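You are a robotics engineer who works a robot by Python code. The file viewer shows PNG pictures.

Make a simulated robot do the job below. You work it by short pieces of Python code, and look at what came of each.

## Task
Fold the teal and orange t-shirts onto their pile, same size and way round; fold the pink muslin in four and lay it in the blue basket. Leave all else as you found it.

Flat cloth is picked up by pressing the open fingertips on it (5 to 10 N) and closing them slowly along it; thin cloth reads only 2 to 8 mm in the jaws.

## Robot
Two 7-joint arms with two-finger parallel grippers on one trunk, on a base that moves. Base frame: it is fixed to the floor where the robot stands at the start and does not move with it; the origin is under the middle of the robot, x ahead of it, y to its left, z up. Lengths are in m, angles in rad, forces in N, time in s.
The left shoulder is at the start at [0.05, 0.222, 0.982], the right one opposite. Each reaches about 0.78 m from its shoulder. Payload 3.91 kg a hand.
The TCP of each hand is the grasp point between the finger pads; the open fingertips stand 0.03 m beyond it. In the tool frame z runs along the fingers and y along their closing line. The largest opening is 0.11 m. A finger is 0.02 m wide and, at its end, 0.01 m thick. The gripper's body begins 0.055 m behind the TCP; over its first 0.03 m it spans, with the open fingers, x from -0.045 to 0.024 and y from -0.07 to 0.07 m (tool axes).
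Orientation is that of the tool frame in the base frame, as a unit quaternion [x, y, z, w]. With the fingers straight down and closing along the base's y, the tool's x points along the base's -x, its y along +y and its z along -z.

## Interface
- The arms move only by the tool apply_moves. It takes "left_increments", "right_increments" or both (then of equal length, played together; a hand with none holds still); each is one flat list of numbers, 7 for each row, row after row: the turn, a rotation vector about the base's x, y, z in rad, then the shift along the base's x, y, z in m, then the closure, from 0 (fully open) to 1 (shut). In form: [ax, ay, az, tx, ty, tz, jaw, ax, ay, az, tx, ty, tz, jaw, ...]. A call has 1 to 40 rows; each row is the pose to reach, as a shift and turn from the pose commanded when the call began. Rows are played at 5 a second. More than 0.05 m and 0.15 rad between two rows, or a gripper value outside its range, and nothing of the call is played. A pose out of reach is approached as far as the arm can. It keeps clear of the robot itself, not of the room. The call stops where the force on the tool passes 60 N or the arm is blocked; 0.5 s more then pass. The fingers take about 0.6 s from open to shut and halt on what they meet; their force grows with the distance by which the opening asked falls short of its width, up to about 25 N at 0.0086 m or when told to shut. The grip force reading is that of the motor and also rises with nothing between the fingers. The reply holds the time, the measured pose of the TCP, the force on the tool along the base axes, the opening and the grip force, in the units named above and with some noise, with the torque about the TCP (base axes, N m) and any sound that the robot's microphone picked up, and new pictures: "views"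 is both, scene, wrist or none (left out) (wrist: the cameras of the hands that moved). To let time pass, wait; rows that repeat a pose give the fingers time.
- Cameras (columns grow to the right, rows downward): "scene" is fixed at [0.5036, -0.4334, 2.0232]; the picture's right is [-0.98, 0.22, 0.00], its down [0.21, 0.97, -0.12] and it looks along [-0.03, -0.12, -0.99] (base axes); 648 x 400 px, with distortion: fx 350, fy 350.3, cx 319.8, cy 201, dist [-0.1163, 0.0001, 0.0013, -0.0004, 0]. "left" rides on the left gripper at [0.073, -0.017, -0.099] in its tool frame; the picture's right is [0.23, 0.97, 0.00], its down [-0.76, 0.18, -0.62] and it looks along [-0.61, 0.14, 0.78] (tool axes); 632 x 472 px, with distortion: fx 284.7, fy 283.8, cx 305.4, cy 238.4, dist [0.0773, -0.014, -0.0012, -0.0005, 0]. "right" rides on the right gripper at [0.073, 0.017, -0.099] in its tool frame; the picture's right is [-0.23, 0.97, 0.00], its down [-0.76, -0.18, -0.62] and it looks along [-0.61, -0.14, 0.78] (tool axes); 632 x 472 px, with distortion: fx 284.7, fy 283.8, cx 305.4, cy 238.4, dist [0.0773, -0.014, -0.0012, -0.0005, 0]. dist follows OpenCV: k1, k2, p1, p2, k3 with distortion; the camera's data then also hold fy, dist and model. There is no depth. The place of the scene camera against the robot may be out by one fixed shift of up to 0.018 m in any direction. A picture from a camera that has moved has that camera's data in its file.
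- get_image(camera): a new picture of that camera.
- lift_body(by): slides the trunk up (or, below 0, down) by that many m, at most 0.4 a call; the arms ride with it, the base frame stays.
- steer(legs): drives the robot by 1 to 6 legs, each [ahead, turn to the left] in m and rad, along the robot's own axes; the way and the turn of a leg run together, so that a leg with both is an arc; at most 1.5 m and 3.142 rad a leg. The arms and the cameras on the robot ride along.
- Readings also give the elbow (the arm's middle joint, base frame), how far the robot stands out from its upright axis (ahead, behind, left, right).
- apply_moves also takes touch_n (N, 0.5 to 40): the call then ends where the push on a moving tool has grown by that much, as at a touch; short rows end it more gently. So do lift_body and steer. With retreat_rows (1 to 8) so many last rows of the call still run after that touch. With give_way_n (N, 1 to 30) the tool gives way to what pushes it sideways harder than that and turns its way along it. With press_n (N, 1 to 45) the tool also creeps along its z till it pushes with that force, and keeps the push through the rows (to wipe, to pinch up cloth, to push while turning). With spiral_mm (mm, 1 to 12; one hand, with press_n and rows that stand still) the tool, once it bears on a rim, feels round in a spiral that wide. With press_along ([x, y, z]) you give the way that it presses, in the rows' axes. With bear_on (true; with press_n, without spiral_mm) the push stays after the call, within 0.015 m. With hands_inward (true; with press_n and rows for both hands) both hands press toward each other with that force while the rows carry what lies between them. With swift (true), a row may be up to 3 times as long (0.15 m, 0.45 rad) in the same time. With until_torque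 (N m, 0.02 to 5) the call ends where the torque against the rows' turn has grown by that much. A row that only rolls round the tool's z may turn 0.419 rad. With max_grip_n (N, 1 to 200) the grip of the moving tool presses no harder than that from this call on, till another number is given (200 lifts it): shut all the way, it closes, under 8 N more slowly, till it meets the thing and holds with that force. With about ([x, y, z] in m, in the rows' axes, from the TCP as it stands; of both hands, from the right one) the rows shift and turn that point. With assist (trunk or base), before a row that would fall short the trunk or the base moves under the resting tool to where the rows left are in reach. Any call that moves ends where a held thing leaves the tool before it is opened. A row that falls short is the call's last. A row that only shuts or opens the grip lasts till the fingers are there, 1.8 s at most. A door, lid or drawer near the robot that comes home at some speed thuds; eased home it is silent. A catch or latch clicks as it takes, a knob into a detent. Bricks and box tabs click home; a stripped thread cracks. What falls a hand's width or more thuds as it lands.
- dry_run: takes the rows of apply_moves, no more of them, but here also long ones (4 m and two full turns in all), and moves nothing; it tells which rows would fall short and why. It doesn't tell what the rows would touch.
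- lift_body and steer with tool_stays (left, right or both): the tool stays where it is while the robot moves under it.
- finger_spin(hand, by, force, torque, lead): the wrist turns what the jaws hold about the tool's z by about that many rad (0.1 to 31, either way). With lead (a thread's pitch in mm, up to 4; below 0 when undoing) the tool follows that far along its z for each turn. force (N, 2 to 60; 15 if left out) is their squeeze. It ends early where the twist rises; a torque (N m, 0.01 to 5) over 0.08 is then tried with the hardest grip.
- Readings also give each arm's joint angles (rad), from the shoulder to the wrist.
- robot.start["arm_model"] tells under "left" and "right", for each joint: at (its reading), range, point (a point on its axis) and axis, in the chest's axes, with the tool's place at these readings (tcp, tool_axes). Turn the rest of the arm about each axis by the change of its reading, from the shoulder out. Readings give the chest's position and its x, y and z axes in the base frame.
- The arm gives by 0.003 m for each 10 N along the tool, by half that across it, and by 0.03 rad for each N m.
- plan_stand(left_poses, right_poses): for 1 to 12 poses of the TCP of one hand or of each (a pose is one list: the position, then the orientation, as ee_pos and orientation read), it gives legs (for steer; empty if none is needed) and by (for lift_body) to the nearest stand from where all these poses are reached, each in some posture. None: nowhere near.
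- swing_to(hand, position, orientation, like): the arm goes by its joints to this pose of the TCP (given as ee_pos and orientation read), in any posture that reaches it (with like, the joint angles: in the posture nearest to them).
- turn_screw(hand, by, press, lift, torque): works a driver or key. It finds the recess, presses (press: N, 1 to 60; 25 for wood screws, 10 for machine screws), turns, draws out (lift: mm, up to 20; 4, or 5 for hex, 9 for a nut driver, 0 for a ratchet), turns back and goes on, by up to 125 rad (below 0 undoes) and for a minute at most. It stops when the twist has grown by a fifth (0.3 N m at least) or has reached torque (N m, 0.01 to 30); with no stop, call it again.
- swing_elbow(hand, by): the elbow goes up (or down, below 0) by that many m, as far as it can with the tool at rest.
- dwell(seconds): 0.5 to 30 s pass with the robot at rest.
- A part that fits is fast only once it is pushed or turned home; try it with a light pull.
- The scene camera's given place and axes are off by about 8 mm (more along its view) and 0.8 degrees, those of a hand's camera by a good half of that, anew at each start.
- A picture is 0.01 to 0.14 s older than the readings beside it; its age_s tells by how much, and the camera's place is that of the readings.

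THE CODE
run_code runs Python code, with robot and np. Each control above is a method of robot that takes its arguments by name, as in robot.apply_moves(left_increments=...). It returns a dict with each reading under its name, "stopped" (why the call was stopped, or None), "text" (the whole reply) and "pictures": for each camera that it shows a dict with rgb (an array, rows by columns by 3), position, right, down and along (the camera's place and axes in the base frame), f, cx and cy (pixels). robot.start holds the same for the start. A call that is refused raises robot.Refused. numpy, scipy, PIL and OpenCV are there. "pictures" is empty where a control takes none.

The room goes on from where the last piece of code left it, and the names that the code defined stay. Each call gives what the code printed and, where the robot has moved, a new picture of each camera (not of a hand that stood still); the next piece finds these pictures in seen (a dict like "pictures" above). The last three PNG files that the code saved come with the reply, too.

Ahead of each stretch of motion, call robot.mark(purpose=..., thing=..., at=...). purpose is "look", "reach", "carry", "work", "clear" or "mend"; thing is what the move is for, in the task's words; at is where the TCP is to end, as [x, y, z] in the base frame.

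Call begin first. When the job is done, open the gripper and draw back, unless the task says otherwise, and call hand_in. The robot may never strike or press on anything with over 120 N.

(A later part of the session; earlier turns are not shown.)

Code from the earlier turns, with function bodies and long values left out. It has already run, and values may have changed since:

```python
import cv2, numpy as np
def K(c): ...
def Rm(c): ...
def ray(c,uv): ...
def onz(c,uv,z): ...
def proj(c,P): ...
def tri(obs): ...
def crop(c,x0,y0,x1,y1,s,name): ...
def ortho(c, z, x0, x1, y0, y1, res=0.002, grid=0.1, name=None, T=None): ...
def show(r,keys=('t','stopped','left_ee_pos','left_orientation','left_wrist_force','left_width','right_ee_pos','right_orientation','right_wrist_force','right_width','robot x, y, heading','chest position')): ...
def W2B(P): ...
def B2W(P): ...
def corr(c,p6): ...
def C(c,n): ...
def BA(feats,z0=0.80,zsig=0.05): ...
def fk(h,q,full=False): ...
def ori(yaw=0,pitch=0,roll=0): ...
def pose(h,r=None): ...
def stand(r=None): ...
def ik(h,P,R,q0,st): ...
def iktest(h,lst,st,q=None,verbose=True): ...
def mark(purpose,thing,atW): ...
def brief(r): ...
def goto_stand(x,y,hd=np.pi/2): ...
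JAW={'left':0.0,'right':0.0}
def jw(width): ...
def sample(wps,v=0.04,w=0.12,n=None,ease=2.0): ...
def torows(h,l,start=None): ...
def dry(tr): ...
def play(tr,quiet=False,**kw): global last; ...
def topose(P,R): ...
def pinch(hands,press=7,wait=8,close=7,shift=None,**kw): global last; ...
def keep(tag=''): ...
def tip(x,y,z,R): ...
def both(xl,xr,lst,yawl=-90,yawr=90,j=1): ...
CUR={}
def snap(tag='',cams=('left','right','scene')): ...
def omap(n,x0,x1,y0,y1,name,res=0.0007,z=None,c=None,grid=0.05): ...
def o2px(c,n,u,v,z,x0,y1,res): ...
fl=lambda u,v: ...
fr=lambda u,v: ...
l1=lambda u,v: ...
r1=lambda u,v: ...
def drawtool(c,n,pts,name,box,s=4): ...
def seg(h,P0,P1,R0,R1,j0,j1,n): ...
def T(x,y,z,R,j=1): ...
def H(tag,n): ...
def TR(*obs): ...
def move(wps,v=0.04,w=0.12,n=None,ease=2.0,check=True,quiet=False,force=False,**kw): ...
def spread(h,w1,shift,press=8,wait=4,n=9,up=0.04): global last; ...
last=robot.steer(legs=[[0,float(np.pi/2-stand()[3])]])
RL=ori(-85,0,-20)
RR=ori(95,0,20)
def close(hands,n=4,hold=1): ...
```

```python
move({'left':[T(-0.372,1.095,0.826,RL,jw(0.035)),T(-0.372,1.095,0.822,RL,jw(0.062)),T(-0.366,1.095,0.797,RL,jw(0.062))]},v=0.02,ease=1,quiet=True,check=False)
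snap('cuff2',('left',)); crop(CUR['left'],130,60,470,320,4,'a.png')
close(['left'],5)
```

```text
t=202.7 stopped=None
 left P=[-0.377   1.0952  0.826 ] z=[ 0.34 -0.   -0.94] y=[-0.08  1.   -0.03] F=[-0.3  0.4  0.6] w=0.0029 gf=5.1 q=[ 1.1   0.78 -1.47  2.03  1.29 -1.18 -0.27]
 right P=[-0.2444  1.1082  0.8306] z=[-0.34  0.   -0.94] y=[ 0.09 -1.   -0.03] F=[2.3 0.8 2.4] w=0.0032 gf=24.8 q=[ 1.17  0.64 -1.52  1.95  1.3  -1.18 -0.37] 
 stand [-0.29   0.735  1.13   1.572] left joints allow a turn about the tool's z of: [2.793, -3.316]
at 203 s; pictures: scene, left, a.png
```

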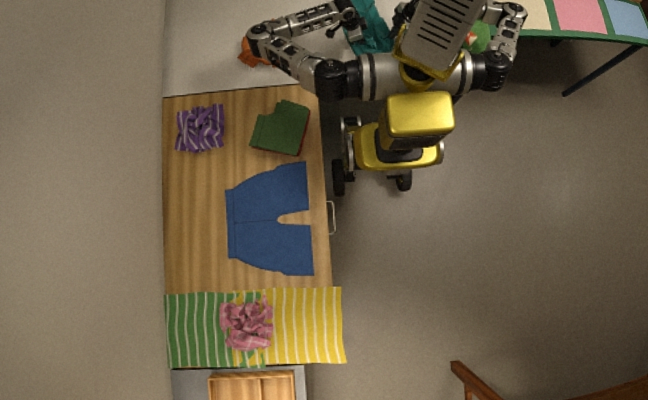

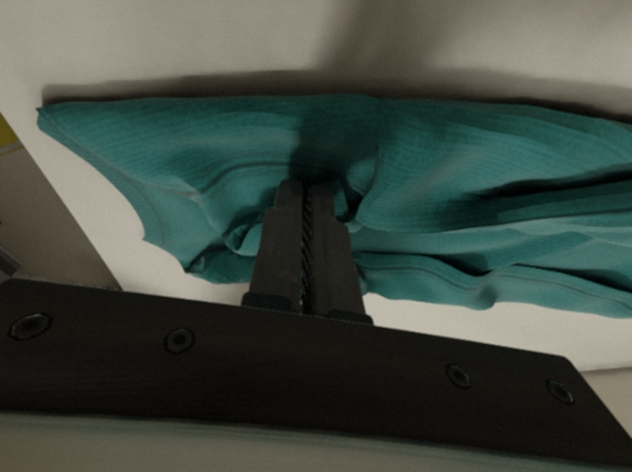

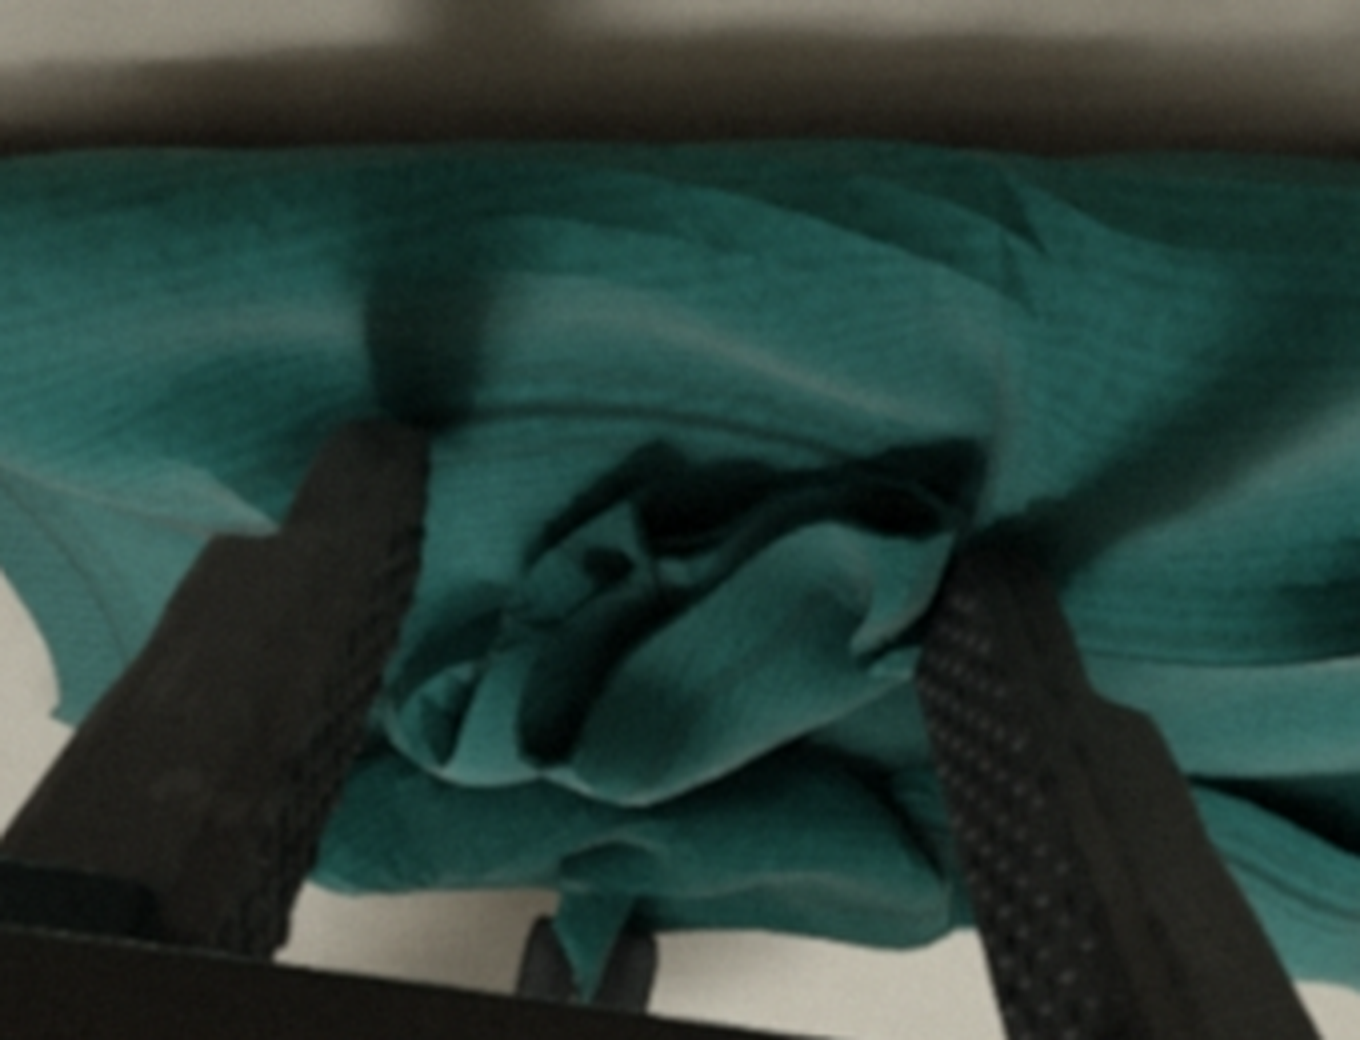

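```python
tr=sample({'left':[T(-0.385,1.092,0.84,ori(-88,0,-20)),T(-0.44,1.083,0.86,ori(-90,0,-20)),T(-0.50,1.08,0.835,ori(-90,0,-20))],'right':[T(-0.24,1.103,0.84,ori(92,0,20)),T(-0.195,1.09,0.86,ori(90,0,20)),T(-0.14,1.08,0.835,ori(90,0,20))]},v=0.02)
for h in tr: tr[h]=[pose(h)+(1,)]+tr[h]
dry(tr); play(tr); snap('spread1')
omap('scene',-0.6,-0.05,0.92,1.32,'a.png',0.0006,z=0.795);
```

```text
DRY: every row is in reach
t=205.5 stopped=None
 left P=[-0.5102  1.0799  0.863 ] z=[ 0.35  0.   -0.94] y=[-0.01  1.   -0.  ] F=[ 2.5 -0.5  1.3] w=0.0029 gf=6.0 q=[ 1.12  1.24 -1.39  2.15  1.55 -1.17 -0.72]
 right P=[-0.1296  1.0807  0.8633] z=[-0.35  0.   -0.94] y=[-0. -1. -0.] F=[-0.6  1.1  0.4] w=0.0032 gf=24.8 q=[ 1.17  1.07 -1.45  2.17  1.45 -1.18 -0.51] 
 stand [-0.29   0.735  1.13   1.572] left joints allow a turn about the tool's z of: [2.269, -3.665] right joints allow a turn about the tool's z of: [3.491, -2.443]
at 206 s; pictures: scene, right, left, a.png
```

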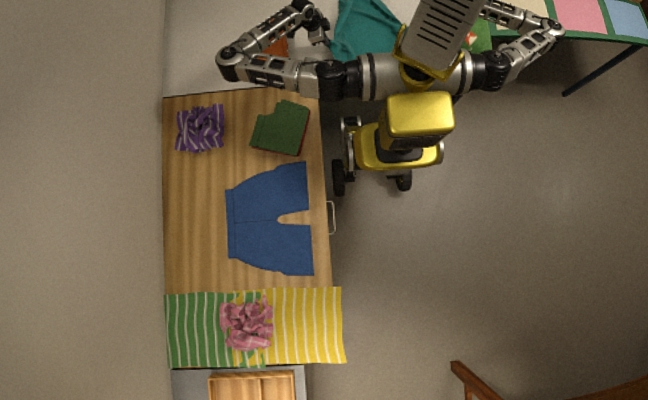

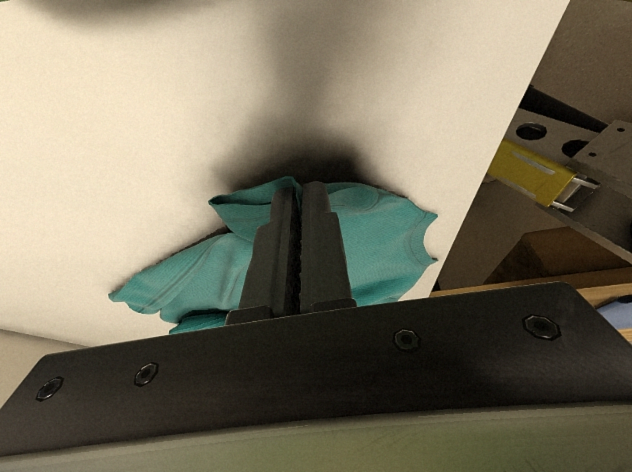

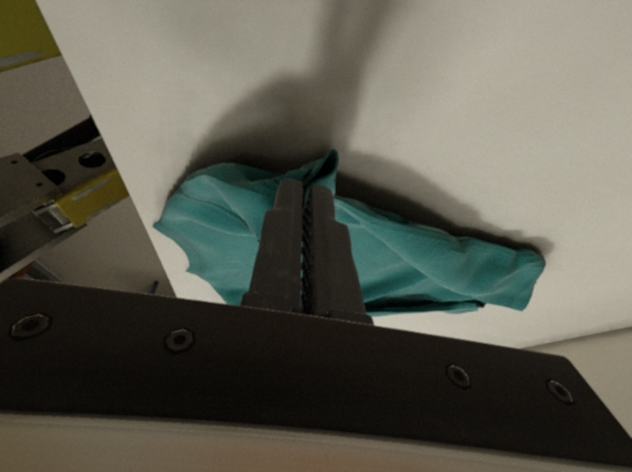

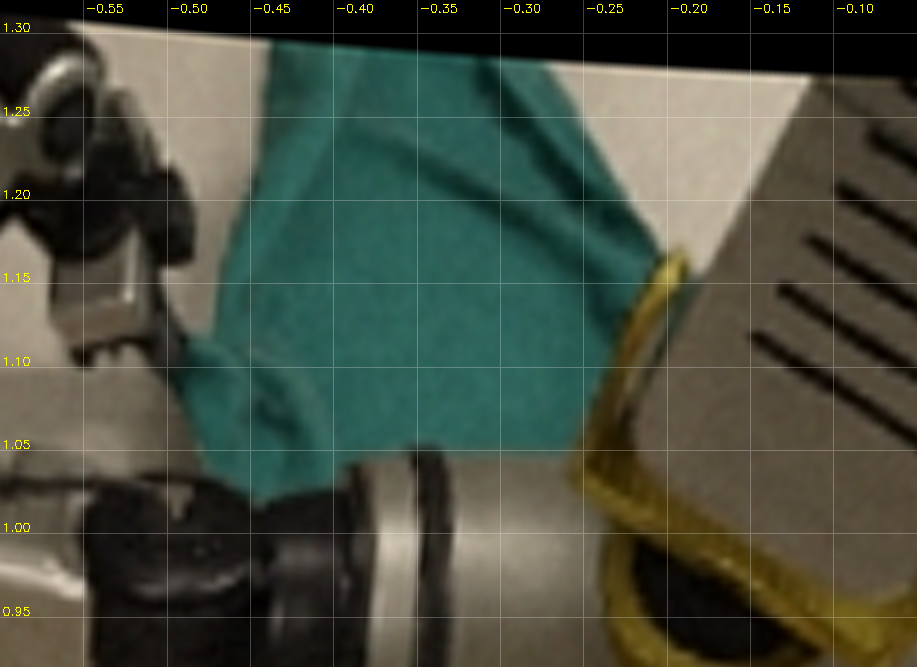

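```python
move({'left':[T(-0.533,1.08,0.81,ori(-90,0,-8))],'right':[T(-0.107,1.08,0.81,ori(90,0,8))]},v=0.012,check=False); snap('spread2')
omap('scene',-0.6,-0.05,0.92,1.32,'a.png',0.0006,z=0.795); crop(CUR['left'],100,80,600,330,3,'b.png'); crop(CUR['right'],50,100,550,350,3,'c.png')
```

```text
t=207.4 stopped=None
 left P=[-0.5366  1.08    0.8397] z=[ 0.14 -0.   -0.99] y=[ 0.  1. -0.] F=[ 1.6 -0.7  1.2] w=0.0029 gf=5.6 q=[ 1.12  1.2  -1.44  2.14  1.36 -1.31 -0.64]
 right P=[-0.1031  1.0798  0.8398] z=[-0.14 -0.   -0.99] y=[-0.01 -1.    0.  ] F=[-0.   0.3  0.5] w=0.0032 gf=25.0 q=[ 1.18  1.03 -1.51  2.16  1.31 -1.33 -0.43] 
 stand [-0.29   0.735  1.13   1.572] left joints allow a turn about the tool's z of: [2.269, -3.665] right joints allow a turn about the tool's z of: [3.491, -2.618]
at 207 s; pictures: scene, right, left, a.png, b.png, c.png
```

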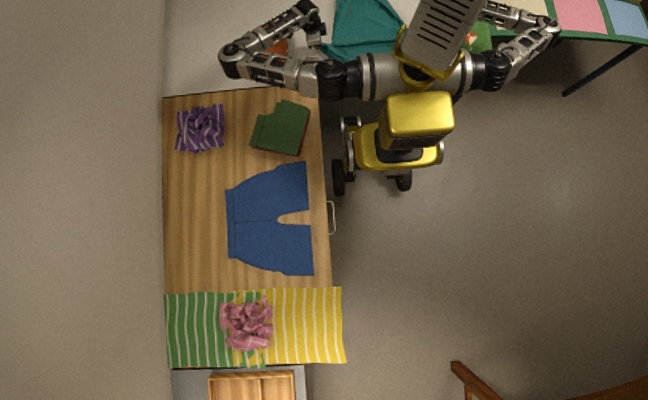

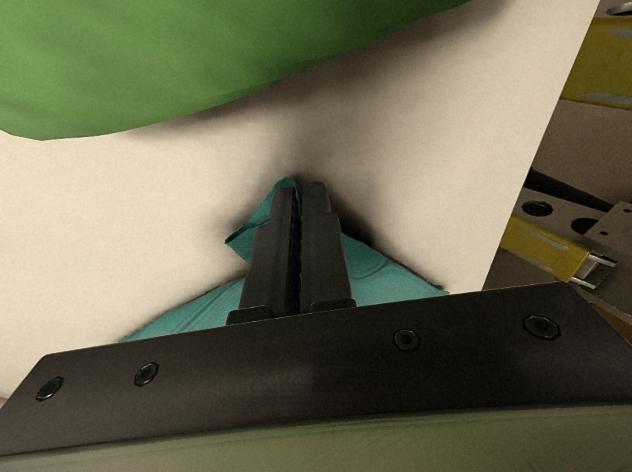

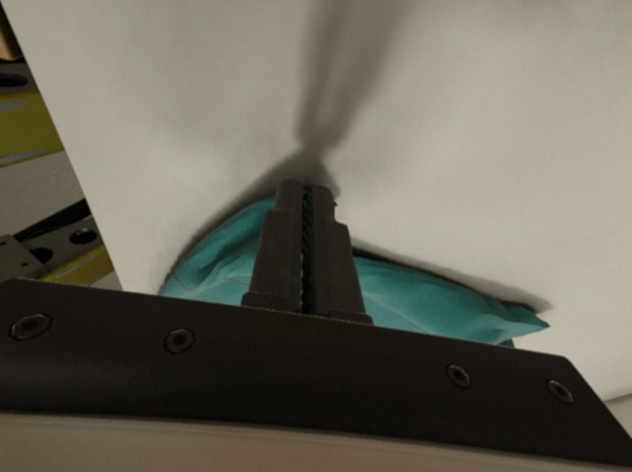

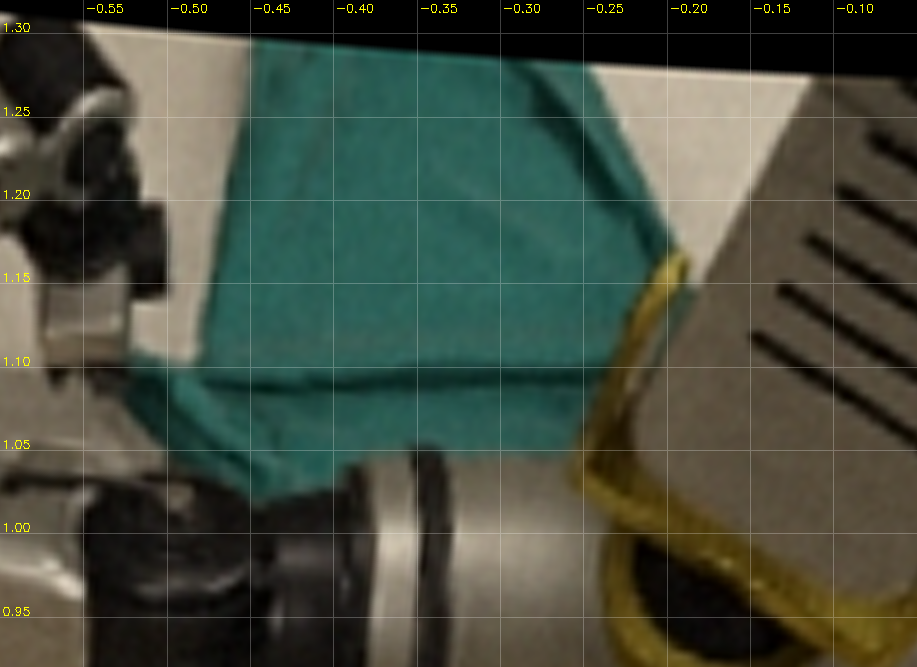

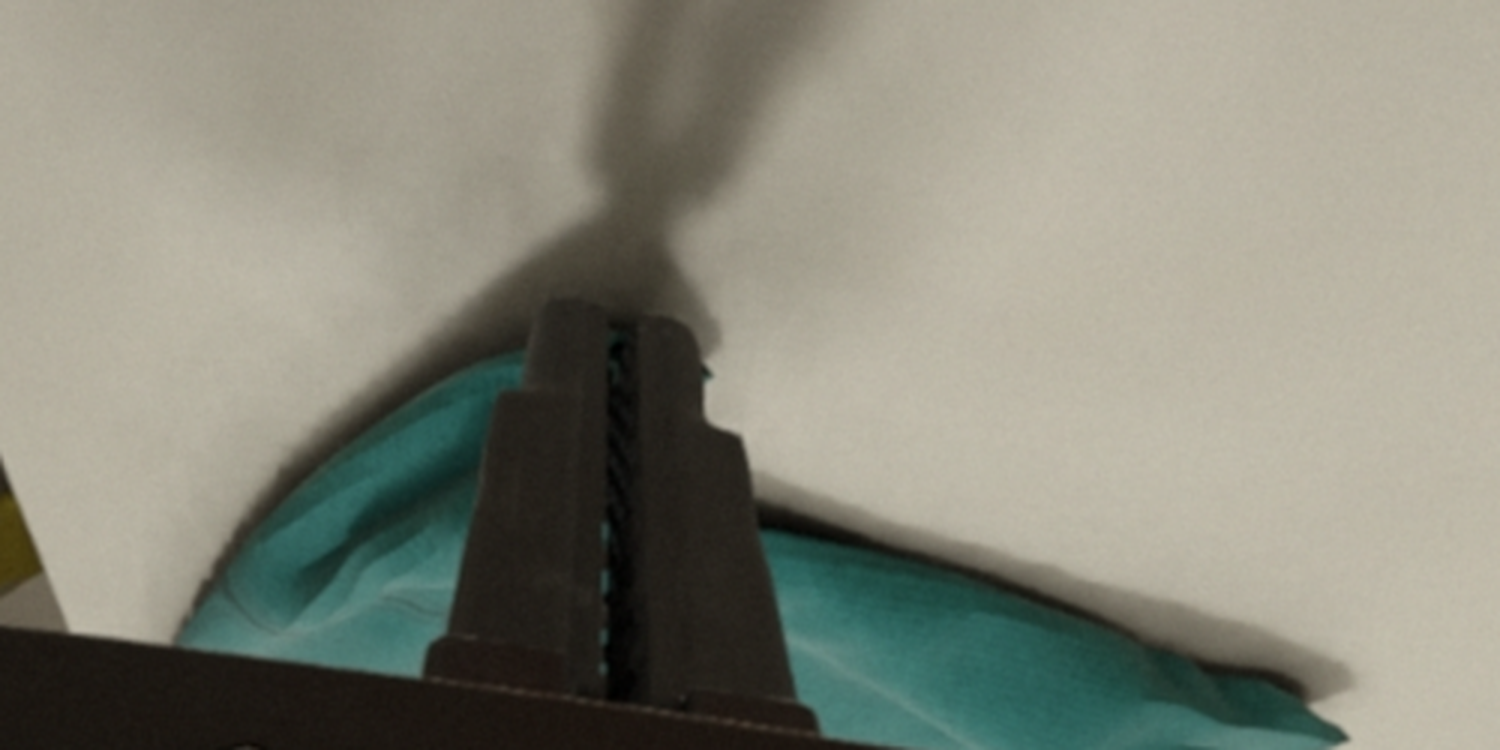

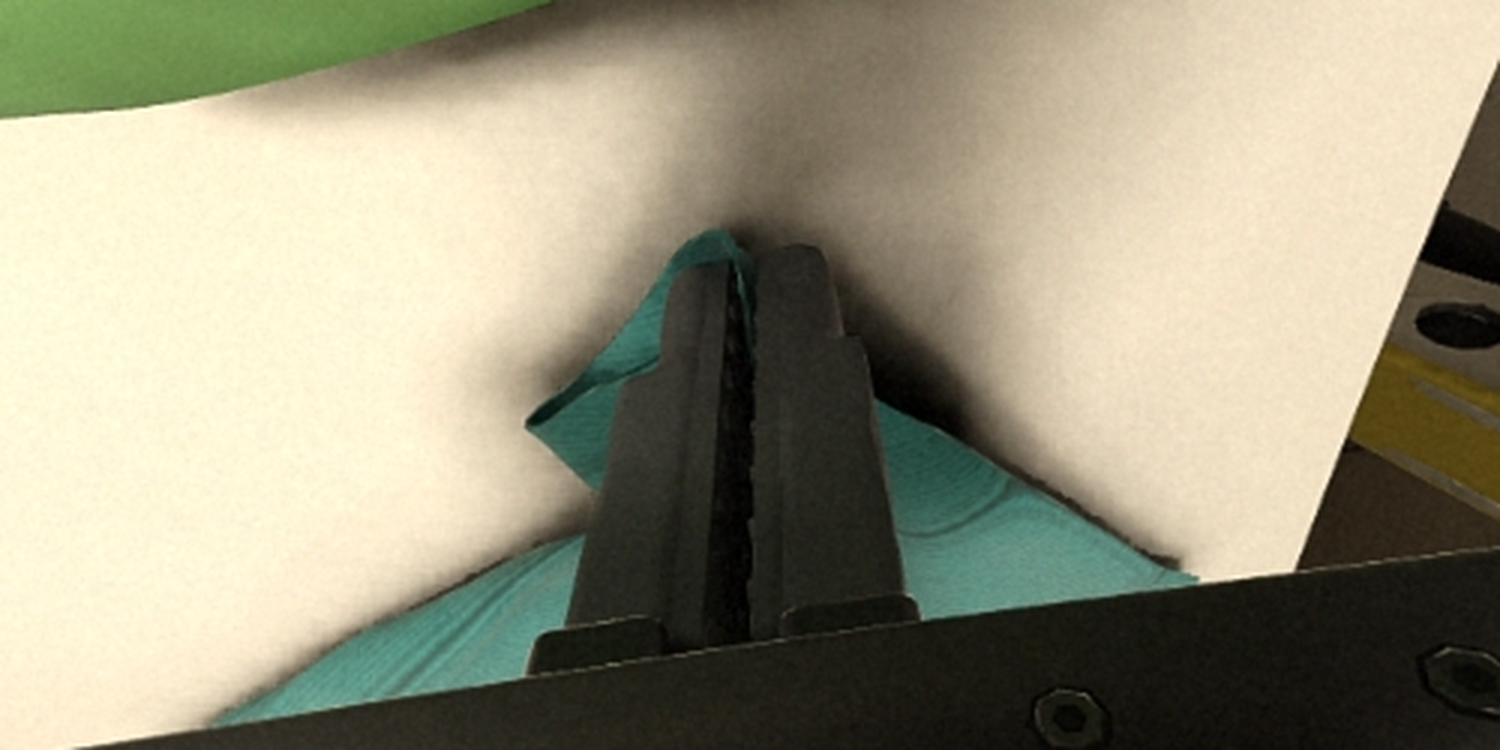

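```python
def setdown(spec,w1=0.07,z=0.8115,n=6):
    """spec: {hand:(x,y,R,shift)}; reverse pinch on the table, then 3 cm up"""
    tr={}
    for h,(x,y,R,sh) in spec.items():
        P,R0=pose(h); A=np.array([x,y,z]); B=A+np.array(sh)
        k=max(2,int(np.ceil(max(np.linalg.norm(A-pose(g)[0]) if g==h else 0 for g in spec)/0.012)),3)
        tr[h]=seg(h,P,A,R0,R,1,1,4)+seg(h,A,B,R,R,jw(0.004),jw(w1),n)+seg(h,B,B+[0,0,0.03],R,R,jw(w1),jw(w1),2)
    return play(tr,quiet=True)
setdown({'left':(-0.531,1.08,ori(-90),[0,0,0]),'right':(-0.109,1.08,ori(90),[0,0,0])})
move({'left':[([-0.52,1.08,0.92],ori(-70),jw(0.09)),([-0.48,1.10,1.04],ori(-30),jw(0.10))],'right':[([-0.12,1.08,0.92],ori(70),jw(0.09)),([-0.16,1.10,1.04],ori(30),jw(0.10))]})
snap('spread3'); omap('left',-0.6,-0.05,0.93,1.42,'a.png',0.0005,z=0.79); omap('right',-0.6,-0.05,0.93,1.42,'b.png',0.0005,z=0.79);
```

```text
DRY: every row is in reach
t=213.5 stopped=None
 left P=[-0.4795  1.1007  1.0411] z=[-0.  0. -1.] y=[-0.86  0.51  0.  ] F=[-0.1  0.2 -1. ] w=0.0993 gf=0.0 q=[ 1.66  0.89 -1.32  2.07  1.78 -1.83  0.68]
 right P=[-0.1609  1.1003  1.0405] z=[ 0. -0. -1.] y=[-0.86 -0.5  -0.  ] F=[2.3 0.2 0. ] w=0.0998 gf=0.1 q=[ 1.72  0.71 -1.39  2.03  1.8  -1.77  0.83] 
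 stand [-0.29   0.735  1.131  1.572] left joints allow a turn about the tool's z of: [3.665, -2.269] right joints allow a turn about the tool's z of: [2.269, -3.84]
at 214 s; pictures: scene, right, left, a.png, b.png
```

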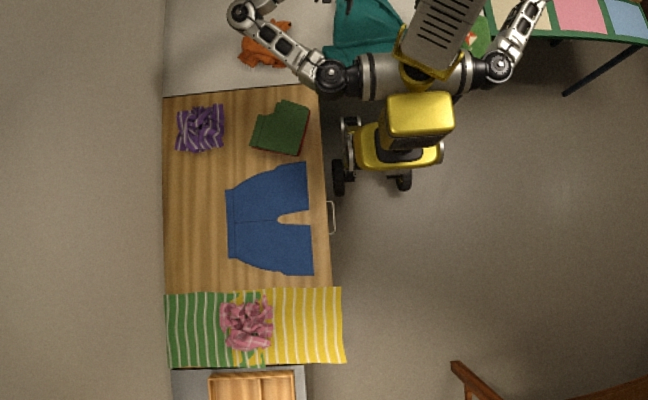

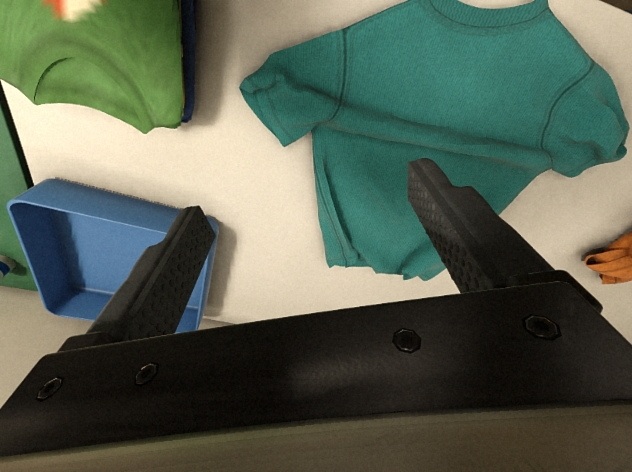

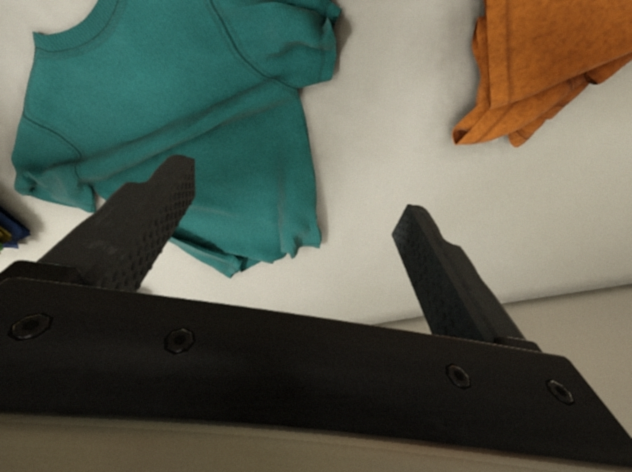

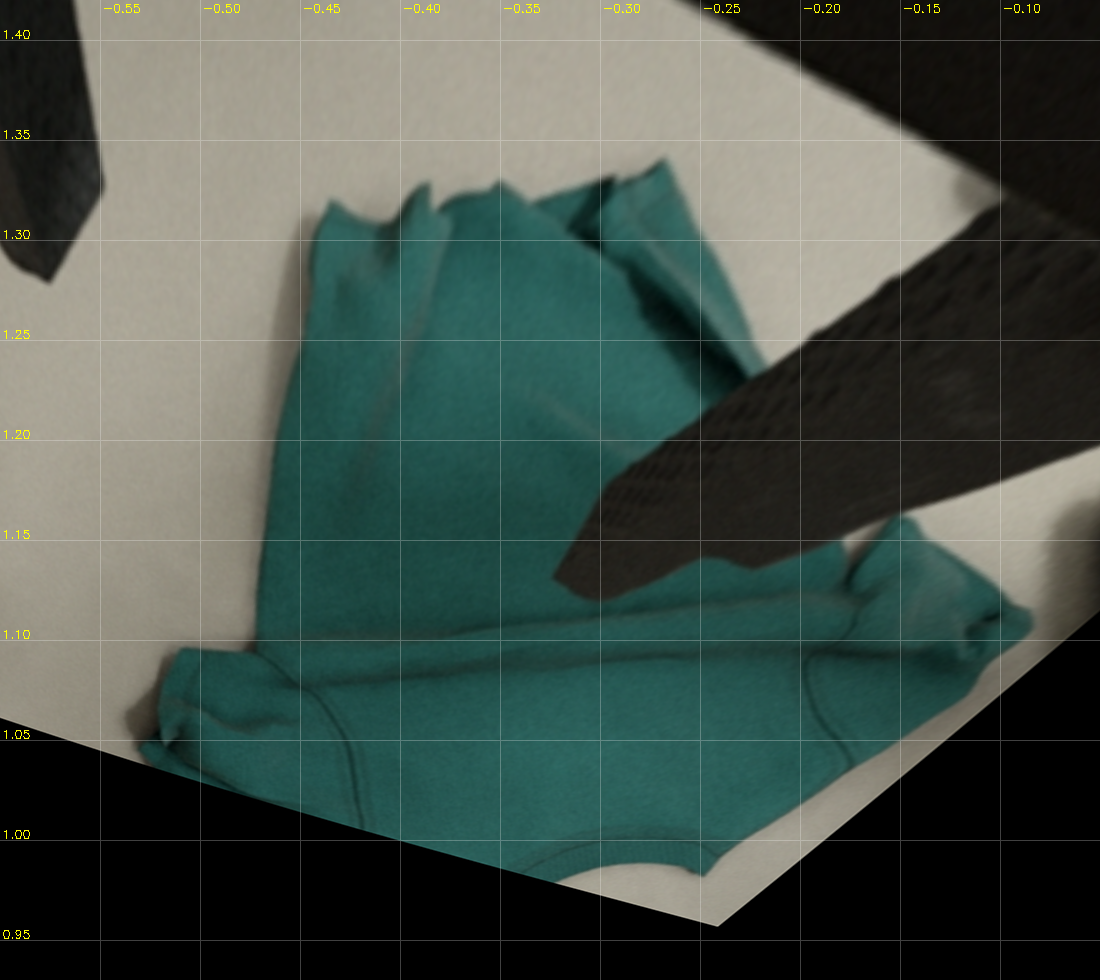

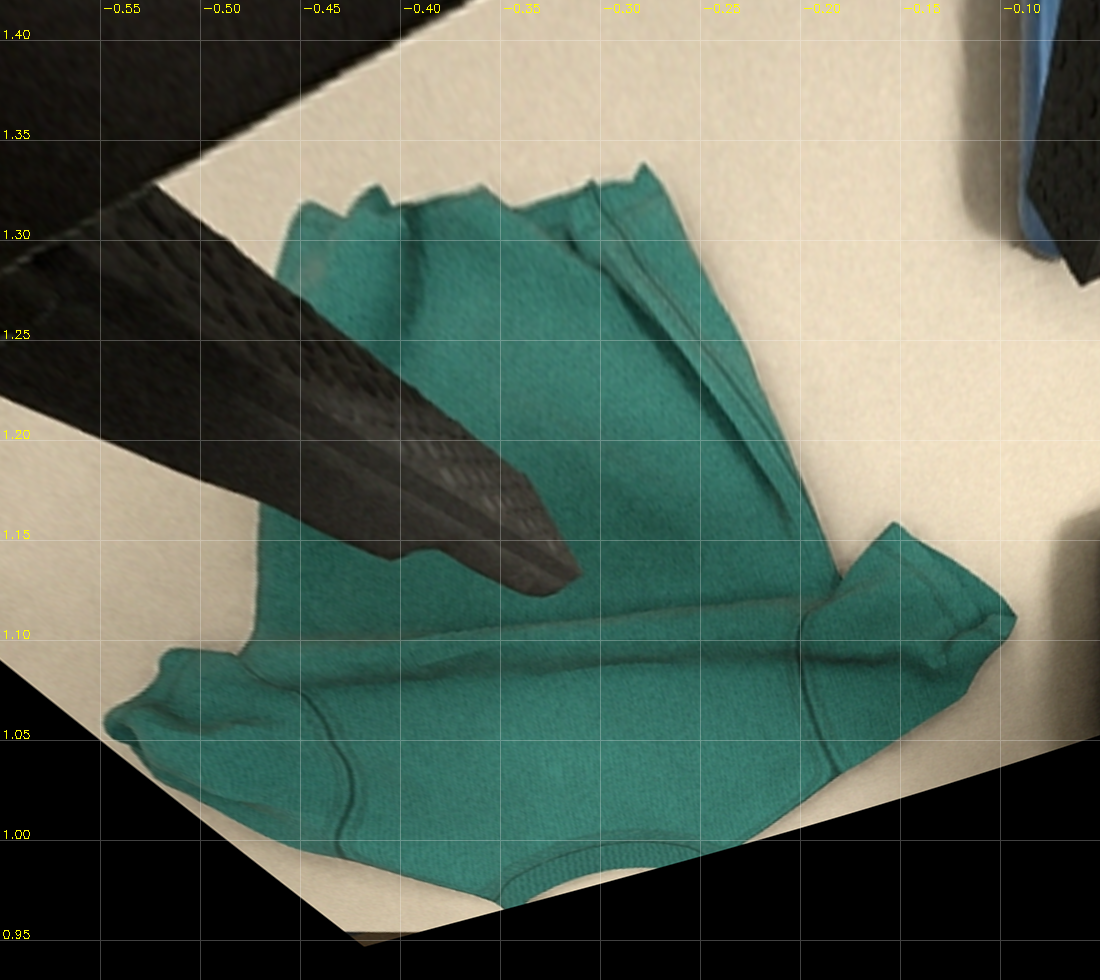

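```python
mark('mend','teal t-shirt hem',[-0.455,1.285,0.825])
Rr=ori(0,0,-42); j=jw(0.038); RR=ori(90,0,12)
move({'left':[T(-0.49,1.25,0.89,ori(-5,0,-30),jw(0.05)),T(-0.456,1.285,0.823,Rr,j),T(-0.434,1.286,0.8035,Rr,j)],
      'right':[T(-0.24,1.25,0.89,ori(75,0,10),jw(0.03)),T(-0.275,1.295,0.83,RR,jw(0.02)),T(-0.28,1.297,0.80,RR,jw(0.02))]},v=0.035)
snap('hemB')
```

```text
DRY: every row is in reach
t=216.4 stopped=None
 left P=[-0.4541  1.2861  0.825 ] z=[ 0.67  0.   -0.74] y=[-0.74 -0.01 -0.67] F=[-1.  -0.2  0.1] w=0.0382 gf=0.1 q=[ 1.1   0.6  -1.25  1.01  1.96 -1.2   0.17]
 right P=[-0.2738  1.2964  0.8289] z=[-0.21 -0.   -0.98] y=[ 0. -1.  0.] F=[2.7 0.8 0.9] w=0.0210 gf=0.1 q=[ 1.31  0.11 -1.48  0.85  1.5  -1.31 -0.85] 
 stand [-0.29   0.735  1.13   1.572] left joints allow a turn about the tool's z of: [3.142, -2.967] right joints allow a turn about the tool's z of: [3.84, -2.094]
at 216 s; pictures: scene, right, left
```

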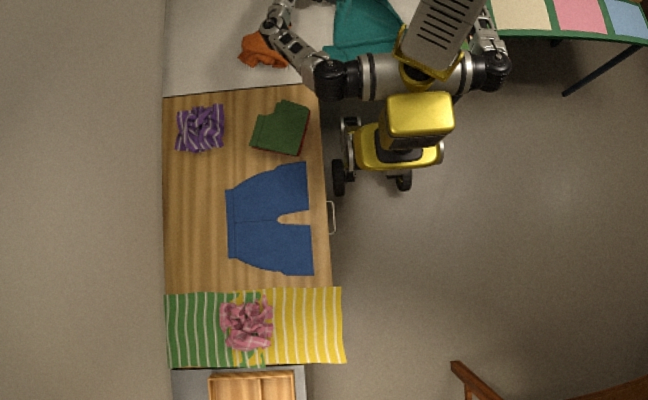

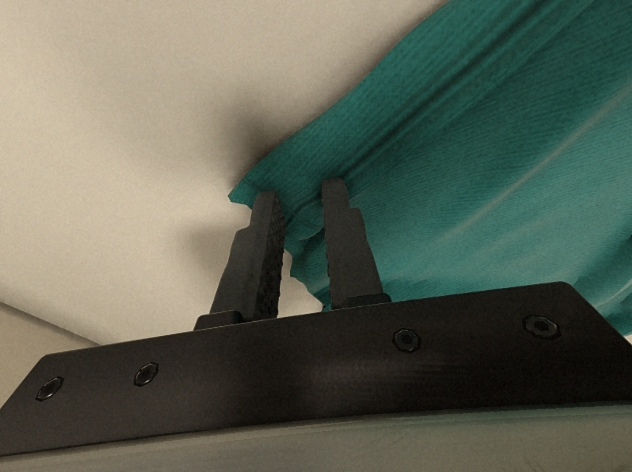

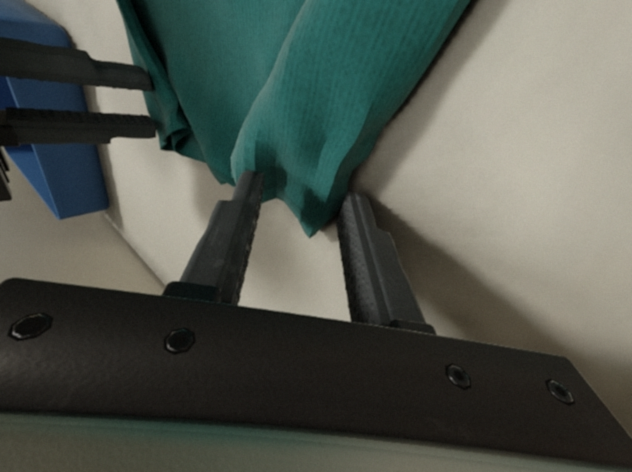

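```python
PL=pose('left')[0]; PL1=tip(-0.428,1.286,0.797,Rr); PR=pose('right')[0]; PR1=np.array([PR[0],PR[1],0.8142])
play({'left':seg('left',PL,PL1,Rr,Rr,JAW['left'],1,4)+[(PL1,Rr,1)],'right':seg('right',PR,PR1,RR,RR,JAW['right'],JAW['right'],4)+[(PR1,RR,JAW['right'])]})
assert last['left_width']>0.001
move({'left':[T(-0.44,1.29,0.812,ori(0,0,-38)),T(-0.452,1.295,0.805,ori(0,0,-35))],
      'right':[(np.array([-0.255,1.30,0.8125]),RR,JAW['right']),(np.array([-0.236,1.305,0.8125]),RR,JAW['right'])]},v=0.008,check=False)
snap('hemB2')
```

```text
t=217.5 stopped=None
 left P=[-0.448   1.2855  0.8198] z=[ 0.67 -0.   -0.74] y=[-0.74  0.   -0.67] F=[-0.7 -0.5  1.2] w=0.0021 gf=6.1 q=[ 1.09  0.59 -1.25  1.    1.95 -1.19  0.17]
 right P=[-0.2733  1.2969  0.8152] z=[-0.21  0.   -0.98] y=[-0. -1.  0.] F=[ 2.3 -0.   4.4] w=0.0210 gf=0.5 q=[ 1.29  0.1  -1.48  0.83  1.49 -1.28 -0.88] 
 stand [-0.29   0.735  1.13   1.572] left joints allow a turn about the tool's z of: [3.142, -2.967] right joints allow a turn about the tool's z of: [3.84, -2.094]
t=219.2 stopped=None
 left P=[-0.4694  1.2952  0.8296] z=[ 0.57  0.01 -0.82] y=[-0.82  0.01 -0.57] F=[ 1.3 -0.3  1.5] w=0.0021 gf=6.5 q=[ 1.17  0.59 -1.3   1.    1.86 -1.23  0.22]
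 right P=[-0.2381  1.305   0.8147] z=[-0.21 -0.   -0.98] y=[ 0. -1.  0.] F=[-1.1 -1.1  6.1] w=0.0202 gf=0.2 q=[ 1.3   0.18 -1.51  0.84  1.54 -1.28 -0.94] 
 stand [-0.29   0.735  1.129  1.572] left joints allow a turn about the tool's z of: [3.142, -2.793] right joints allow a turn about the tool's z of: [3.84, -1.92]
at 219 s; pictures: scene, right, left
```

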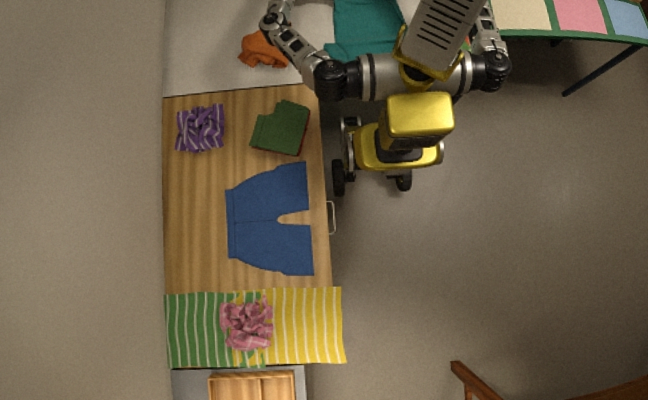

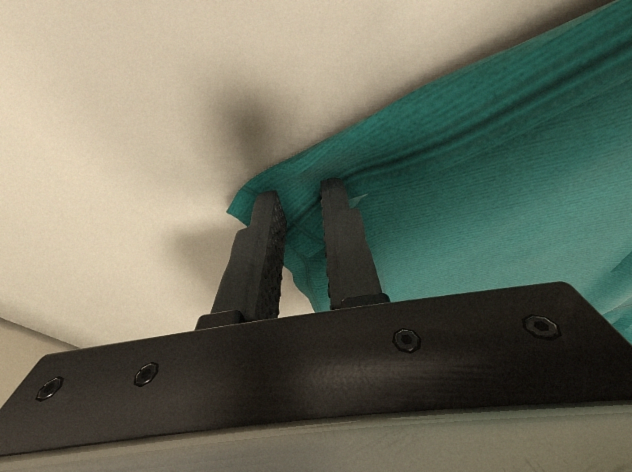

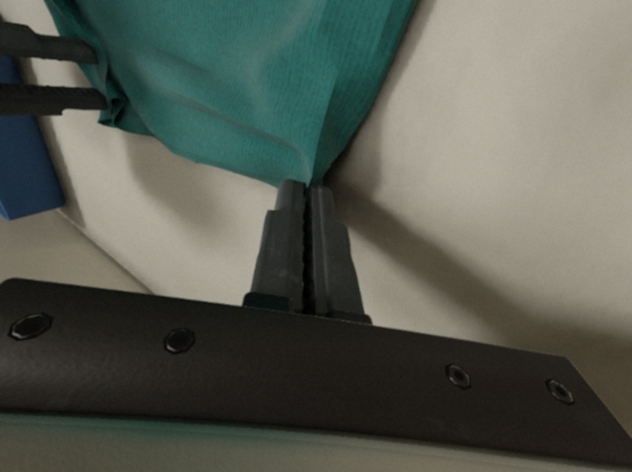

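```python
move({'left':[T(-0.46,1.297,0.805,ori(0,0,-35))],'right':[(np.array([-0.236,1.305,0.8125]),RR,JAW['right'])]},n=3,ease=1,check=False,quiet=True)
move({'right':[([-0.232,1.30,0.86],RR,jw(0.03)),([-0.20,1.2,0.98],ori(50),jw(0.07)),([-0.17,1.12,1.02],ori(30),jw(0.10))]})
snap('hemB3'); omap('right',-0.6,-0.05,0.93,1.42,'b.png',0.0005,z=0.79); omap('scene',-0.6,-0.05,0.92,1.32,'a.png',0.0006,z=0.79);
```

```text
DRY: every row is in reach
t=223.5 stopped=None
 left P=[-0.477   1.2978  0.829 ] z=[ 0.58 -0.01 -0.82] y=[-0.82 -0.01 -0.58] F=[ 1.2 -0.   0.3] w=0.0021 gf=5.9 q=[ 1.17  0.58 -1.28  0.95  1.88 -1.26  0.19]
 right P=[-0.1676  1.1196  1.0151] z=[ 0.01 -0.01 -1.  ] y=[-0.87 -0.5  -0.01] F=[0.  2.1 1.2] w=0.1010 gf=0.0 q=[ 1.66  0.67 -1.42  1.96  1.72 -1.75  0.79] 
 stand [-0.29   0.735  1.13   1.572] right joints allow a turn about the tool's z of: [2.269, -3.665]
at 224 s; pictures: scene, right, left, b.png, a.png
```

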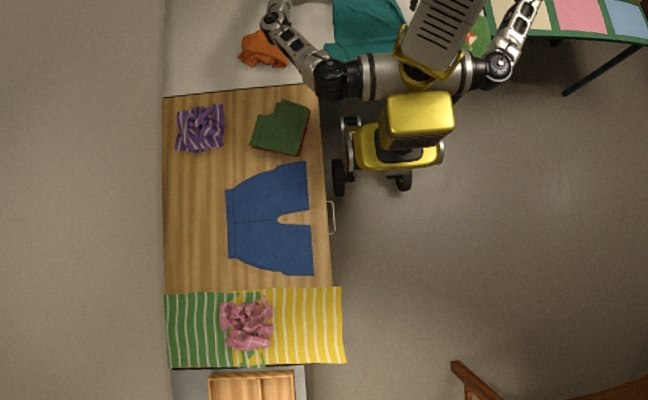

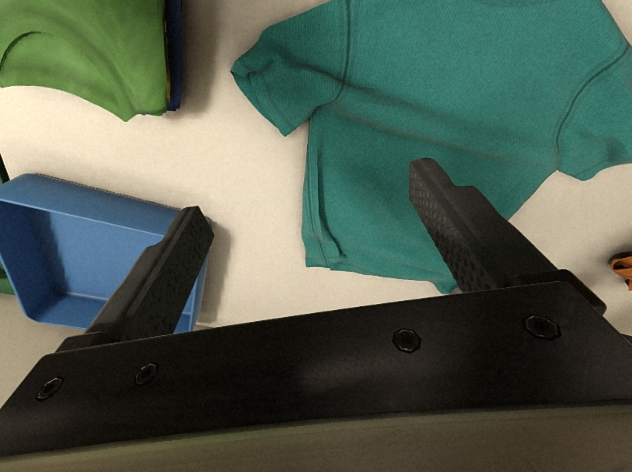

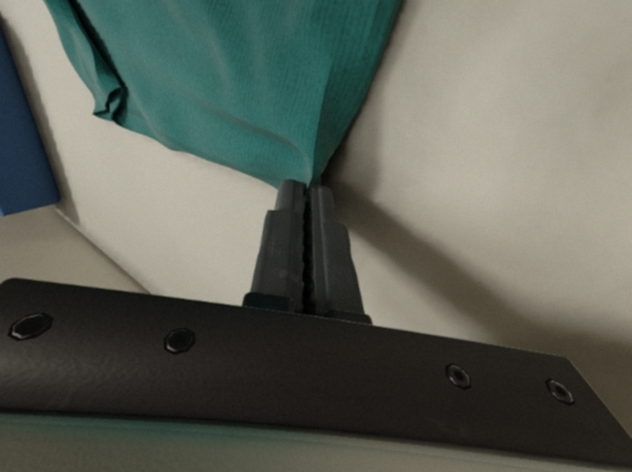

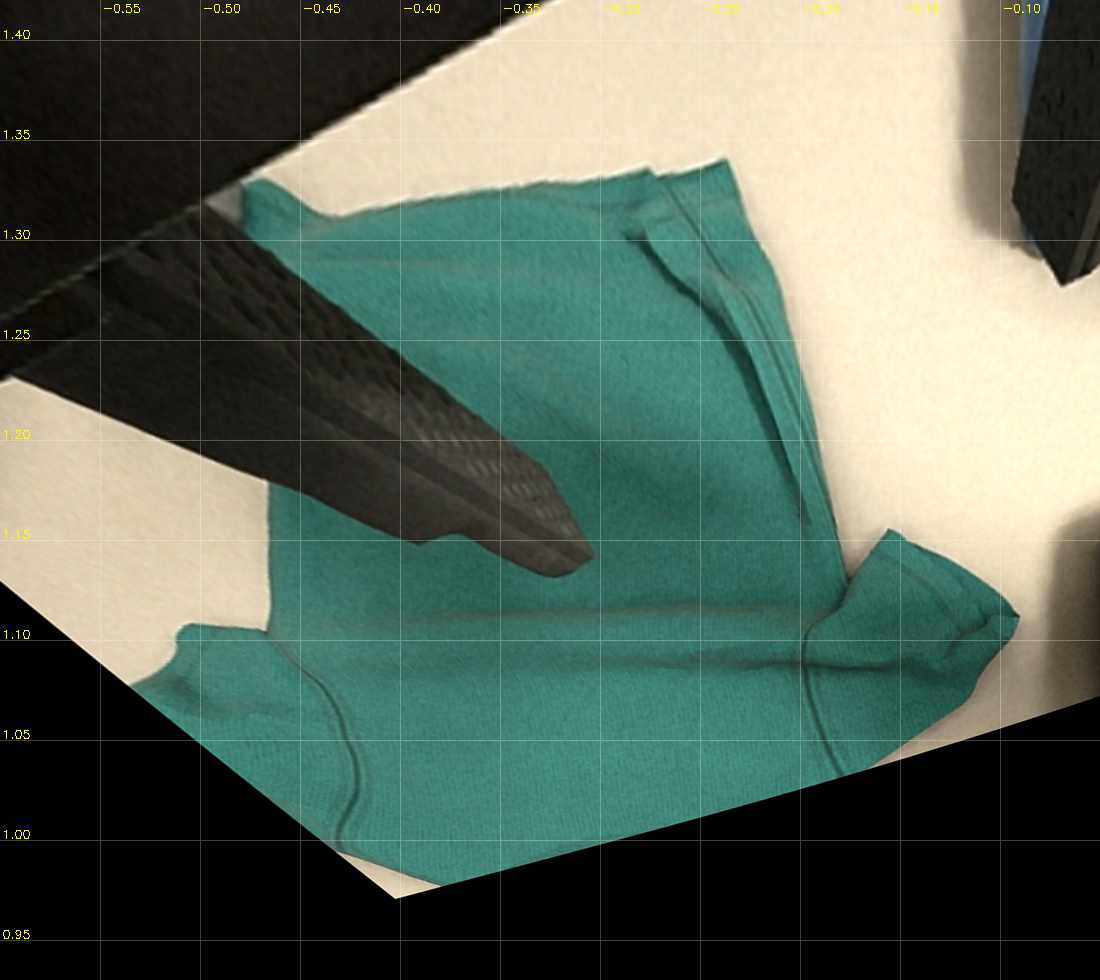

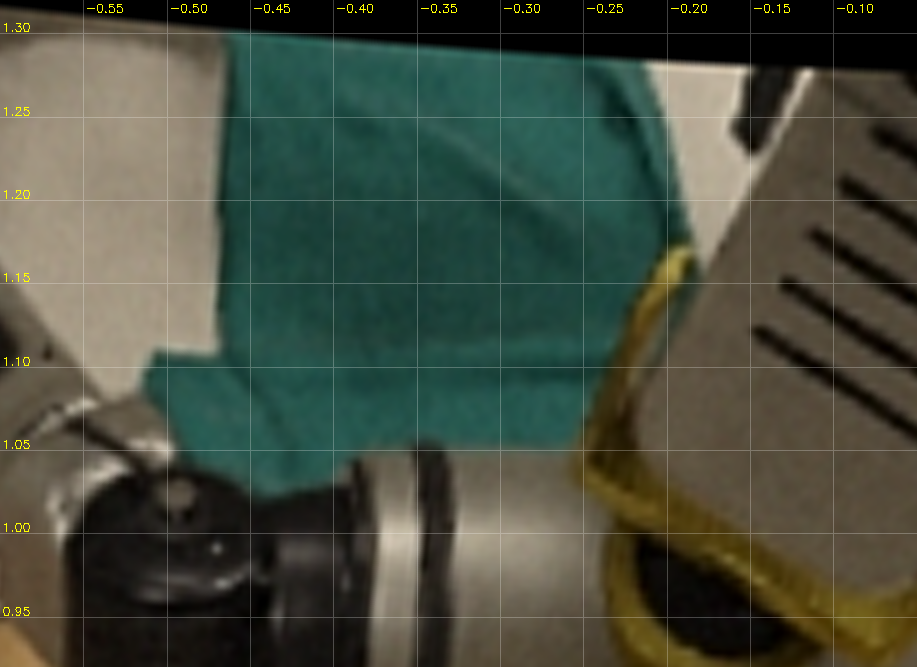

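```python
mark('mend','teal t-shirt',[-0.275,1.10,0.813])
move({'right':[([-0.26,1.102,0.87],ori(90),jw(0.05)),([-0.275,1.10,0.818],ori(95),jw(0.05))]},quiet=True)
spread('right',0.075,[0,0,0],press=7,wait=3,n=4)
mark('work','teal t-shirt',[-0.335,1.30,0.83])
w={'left':[T(-0.458,1.297,0.808,ori(0,0,-33)),T(-0.435,1.298,0.836,ori(0,0,-20)),T(-0.395,1.301,0.852,ori(0,0,-3)),T(-0.358,1.304,0.83,ori(0,0,12)),T(-0.343,1.305,0.802,ori(0,0,22))],
   'right':[([-0.272,1.10,0.85],ori(92),jw(0.075)),([-0.24,1.10,0.89],ori(75),jw(0.07)),([-0.19,1.10,0.91],ori(55),jw(0.06)),([-0.15,1.10,0.91],ori(35),jw(0.06)),([-0.125,1.105,0.90],ori(20),jw(0.055))]}
move(w,v=0.03,w=0.11)
snap('hemC'); omap('left',-0.5,-0.2,1.12,1.42,'a.png',0.0003,z=0.795); omap('right',-0.25,0.0,0.98,1.25,'b.png',0.0003,z=0.79);omap('scene',-0.6,-0.05,0.92,1.32,'c.png',0.0006,z=0.79);
```

```text
DRY: every row is in reach
t=228.9 stopped=None
 left P=[-0.4769  1.2974  0.8291] z=[ 0.58 -0.01 -0.82] y=[-0.82 -0.01 -0.58] F=[ 1.  -0.1  0.4] w=0.0021 gf=5.9 q=[ 1.17  0.58 -1.28  0.95  1.88 -1.26  0.2 ]
 right P=[-0.2758  1.1003  0.8126] z=[-0.  0. -1.] y=[ 0.09 -1.   -0.  ] F=[-0.7  1.2  5.9] w=0.0750 gf=0.0 q=[ 1.3   0.32 -1.7   1.79  1.27 -1.43 -0.15] 
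 stand [-0.29   0.735  1.13   1.572] right joints allow a turn about the tool's z of: [3.491, -2.793]
DRY: left hand would fall short: row 15 (row 15: the arm is stretched; short by 0.004 m and 0.017 rad; the last pose is in reach with the trunk moved by -0.05 m; with assist the robot looks for a place from which the rows are in reach)
Traceback (most recent call last):
  File "code69", line 8, in <module>
    move(w,v=0.03,w=0.11)
    ~~~~^^^^^^^^^^^^^^^^^
  File "code54", line 6, in move
    if 'every row is in reach' not in r['text'] and not force: raise RuntimeError('not in reach')
                                                               ^^^^^^^^^^^^^^^^^^^^^^^^^^^^^^^^^^
RuntimeError: not in reach
at 229 s; pictures: scene, right
```

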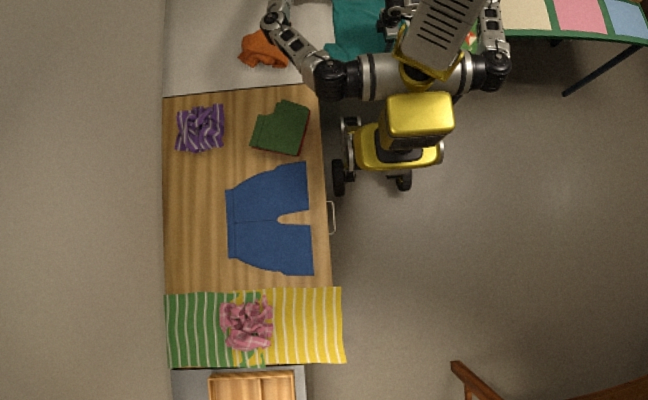

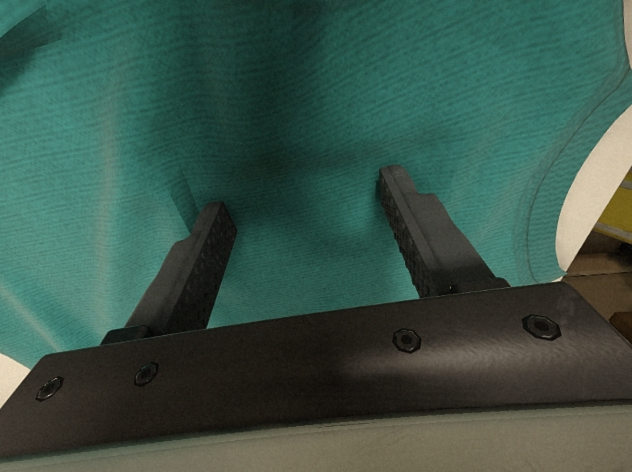

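```python
w['left'][-2]=T(-0.358,1.303,0.83,ori(0,0,8)); w['left'][-1]=T(-0.343,1.303,0.802,ori(0,0,13))
move(w,v=0.03,w=0.11)
snap('hemC'); omap('left',-0.5,-0.2,1.12,1.42,'a.png',0.0003,z=0.795); omap('right',-0.25,0.0,0.98,1.25,'b.png',0.0003,z=0.79);omap('scene',-0.6,-0.05,0.92,1.32,'c.png',0.0006,z=0.79);
```

```text
DRY: every row is in reach
t=232.3 stopped=None
 left P=[-0.3367  1.3025  0.8316] z=[-0.22  0.   -0.98] y=[-0.98  0.    0.22] F=[-0.4  1.5  2.5] w=0.0021 gf=6.0 q=[ 1.4  -0.11 -1.69  0.59  1.38 -1.51  0.72]
 right P=[-0.1243  1.1046  0.8975] z=[-0.  0. -1.] y=[-0.94 -0.34  0.  ] F=[0.6 1.1 1.7] w=0.0554 gf=0.1 q=[ 1.37  0.85 -1.49  2.1   1.42 -1.57  0.9 ] 
 stand [-0.29   0.735  1.129  1.572] left joints allow a turn about the tool's z of: [3.665, -2.269] right joints allow a turn about the tool's z of: [2.094, -3.84]
at 232 s; pictures: scene, right, left, a.png, b.png, c.png
```

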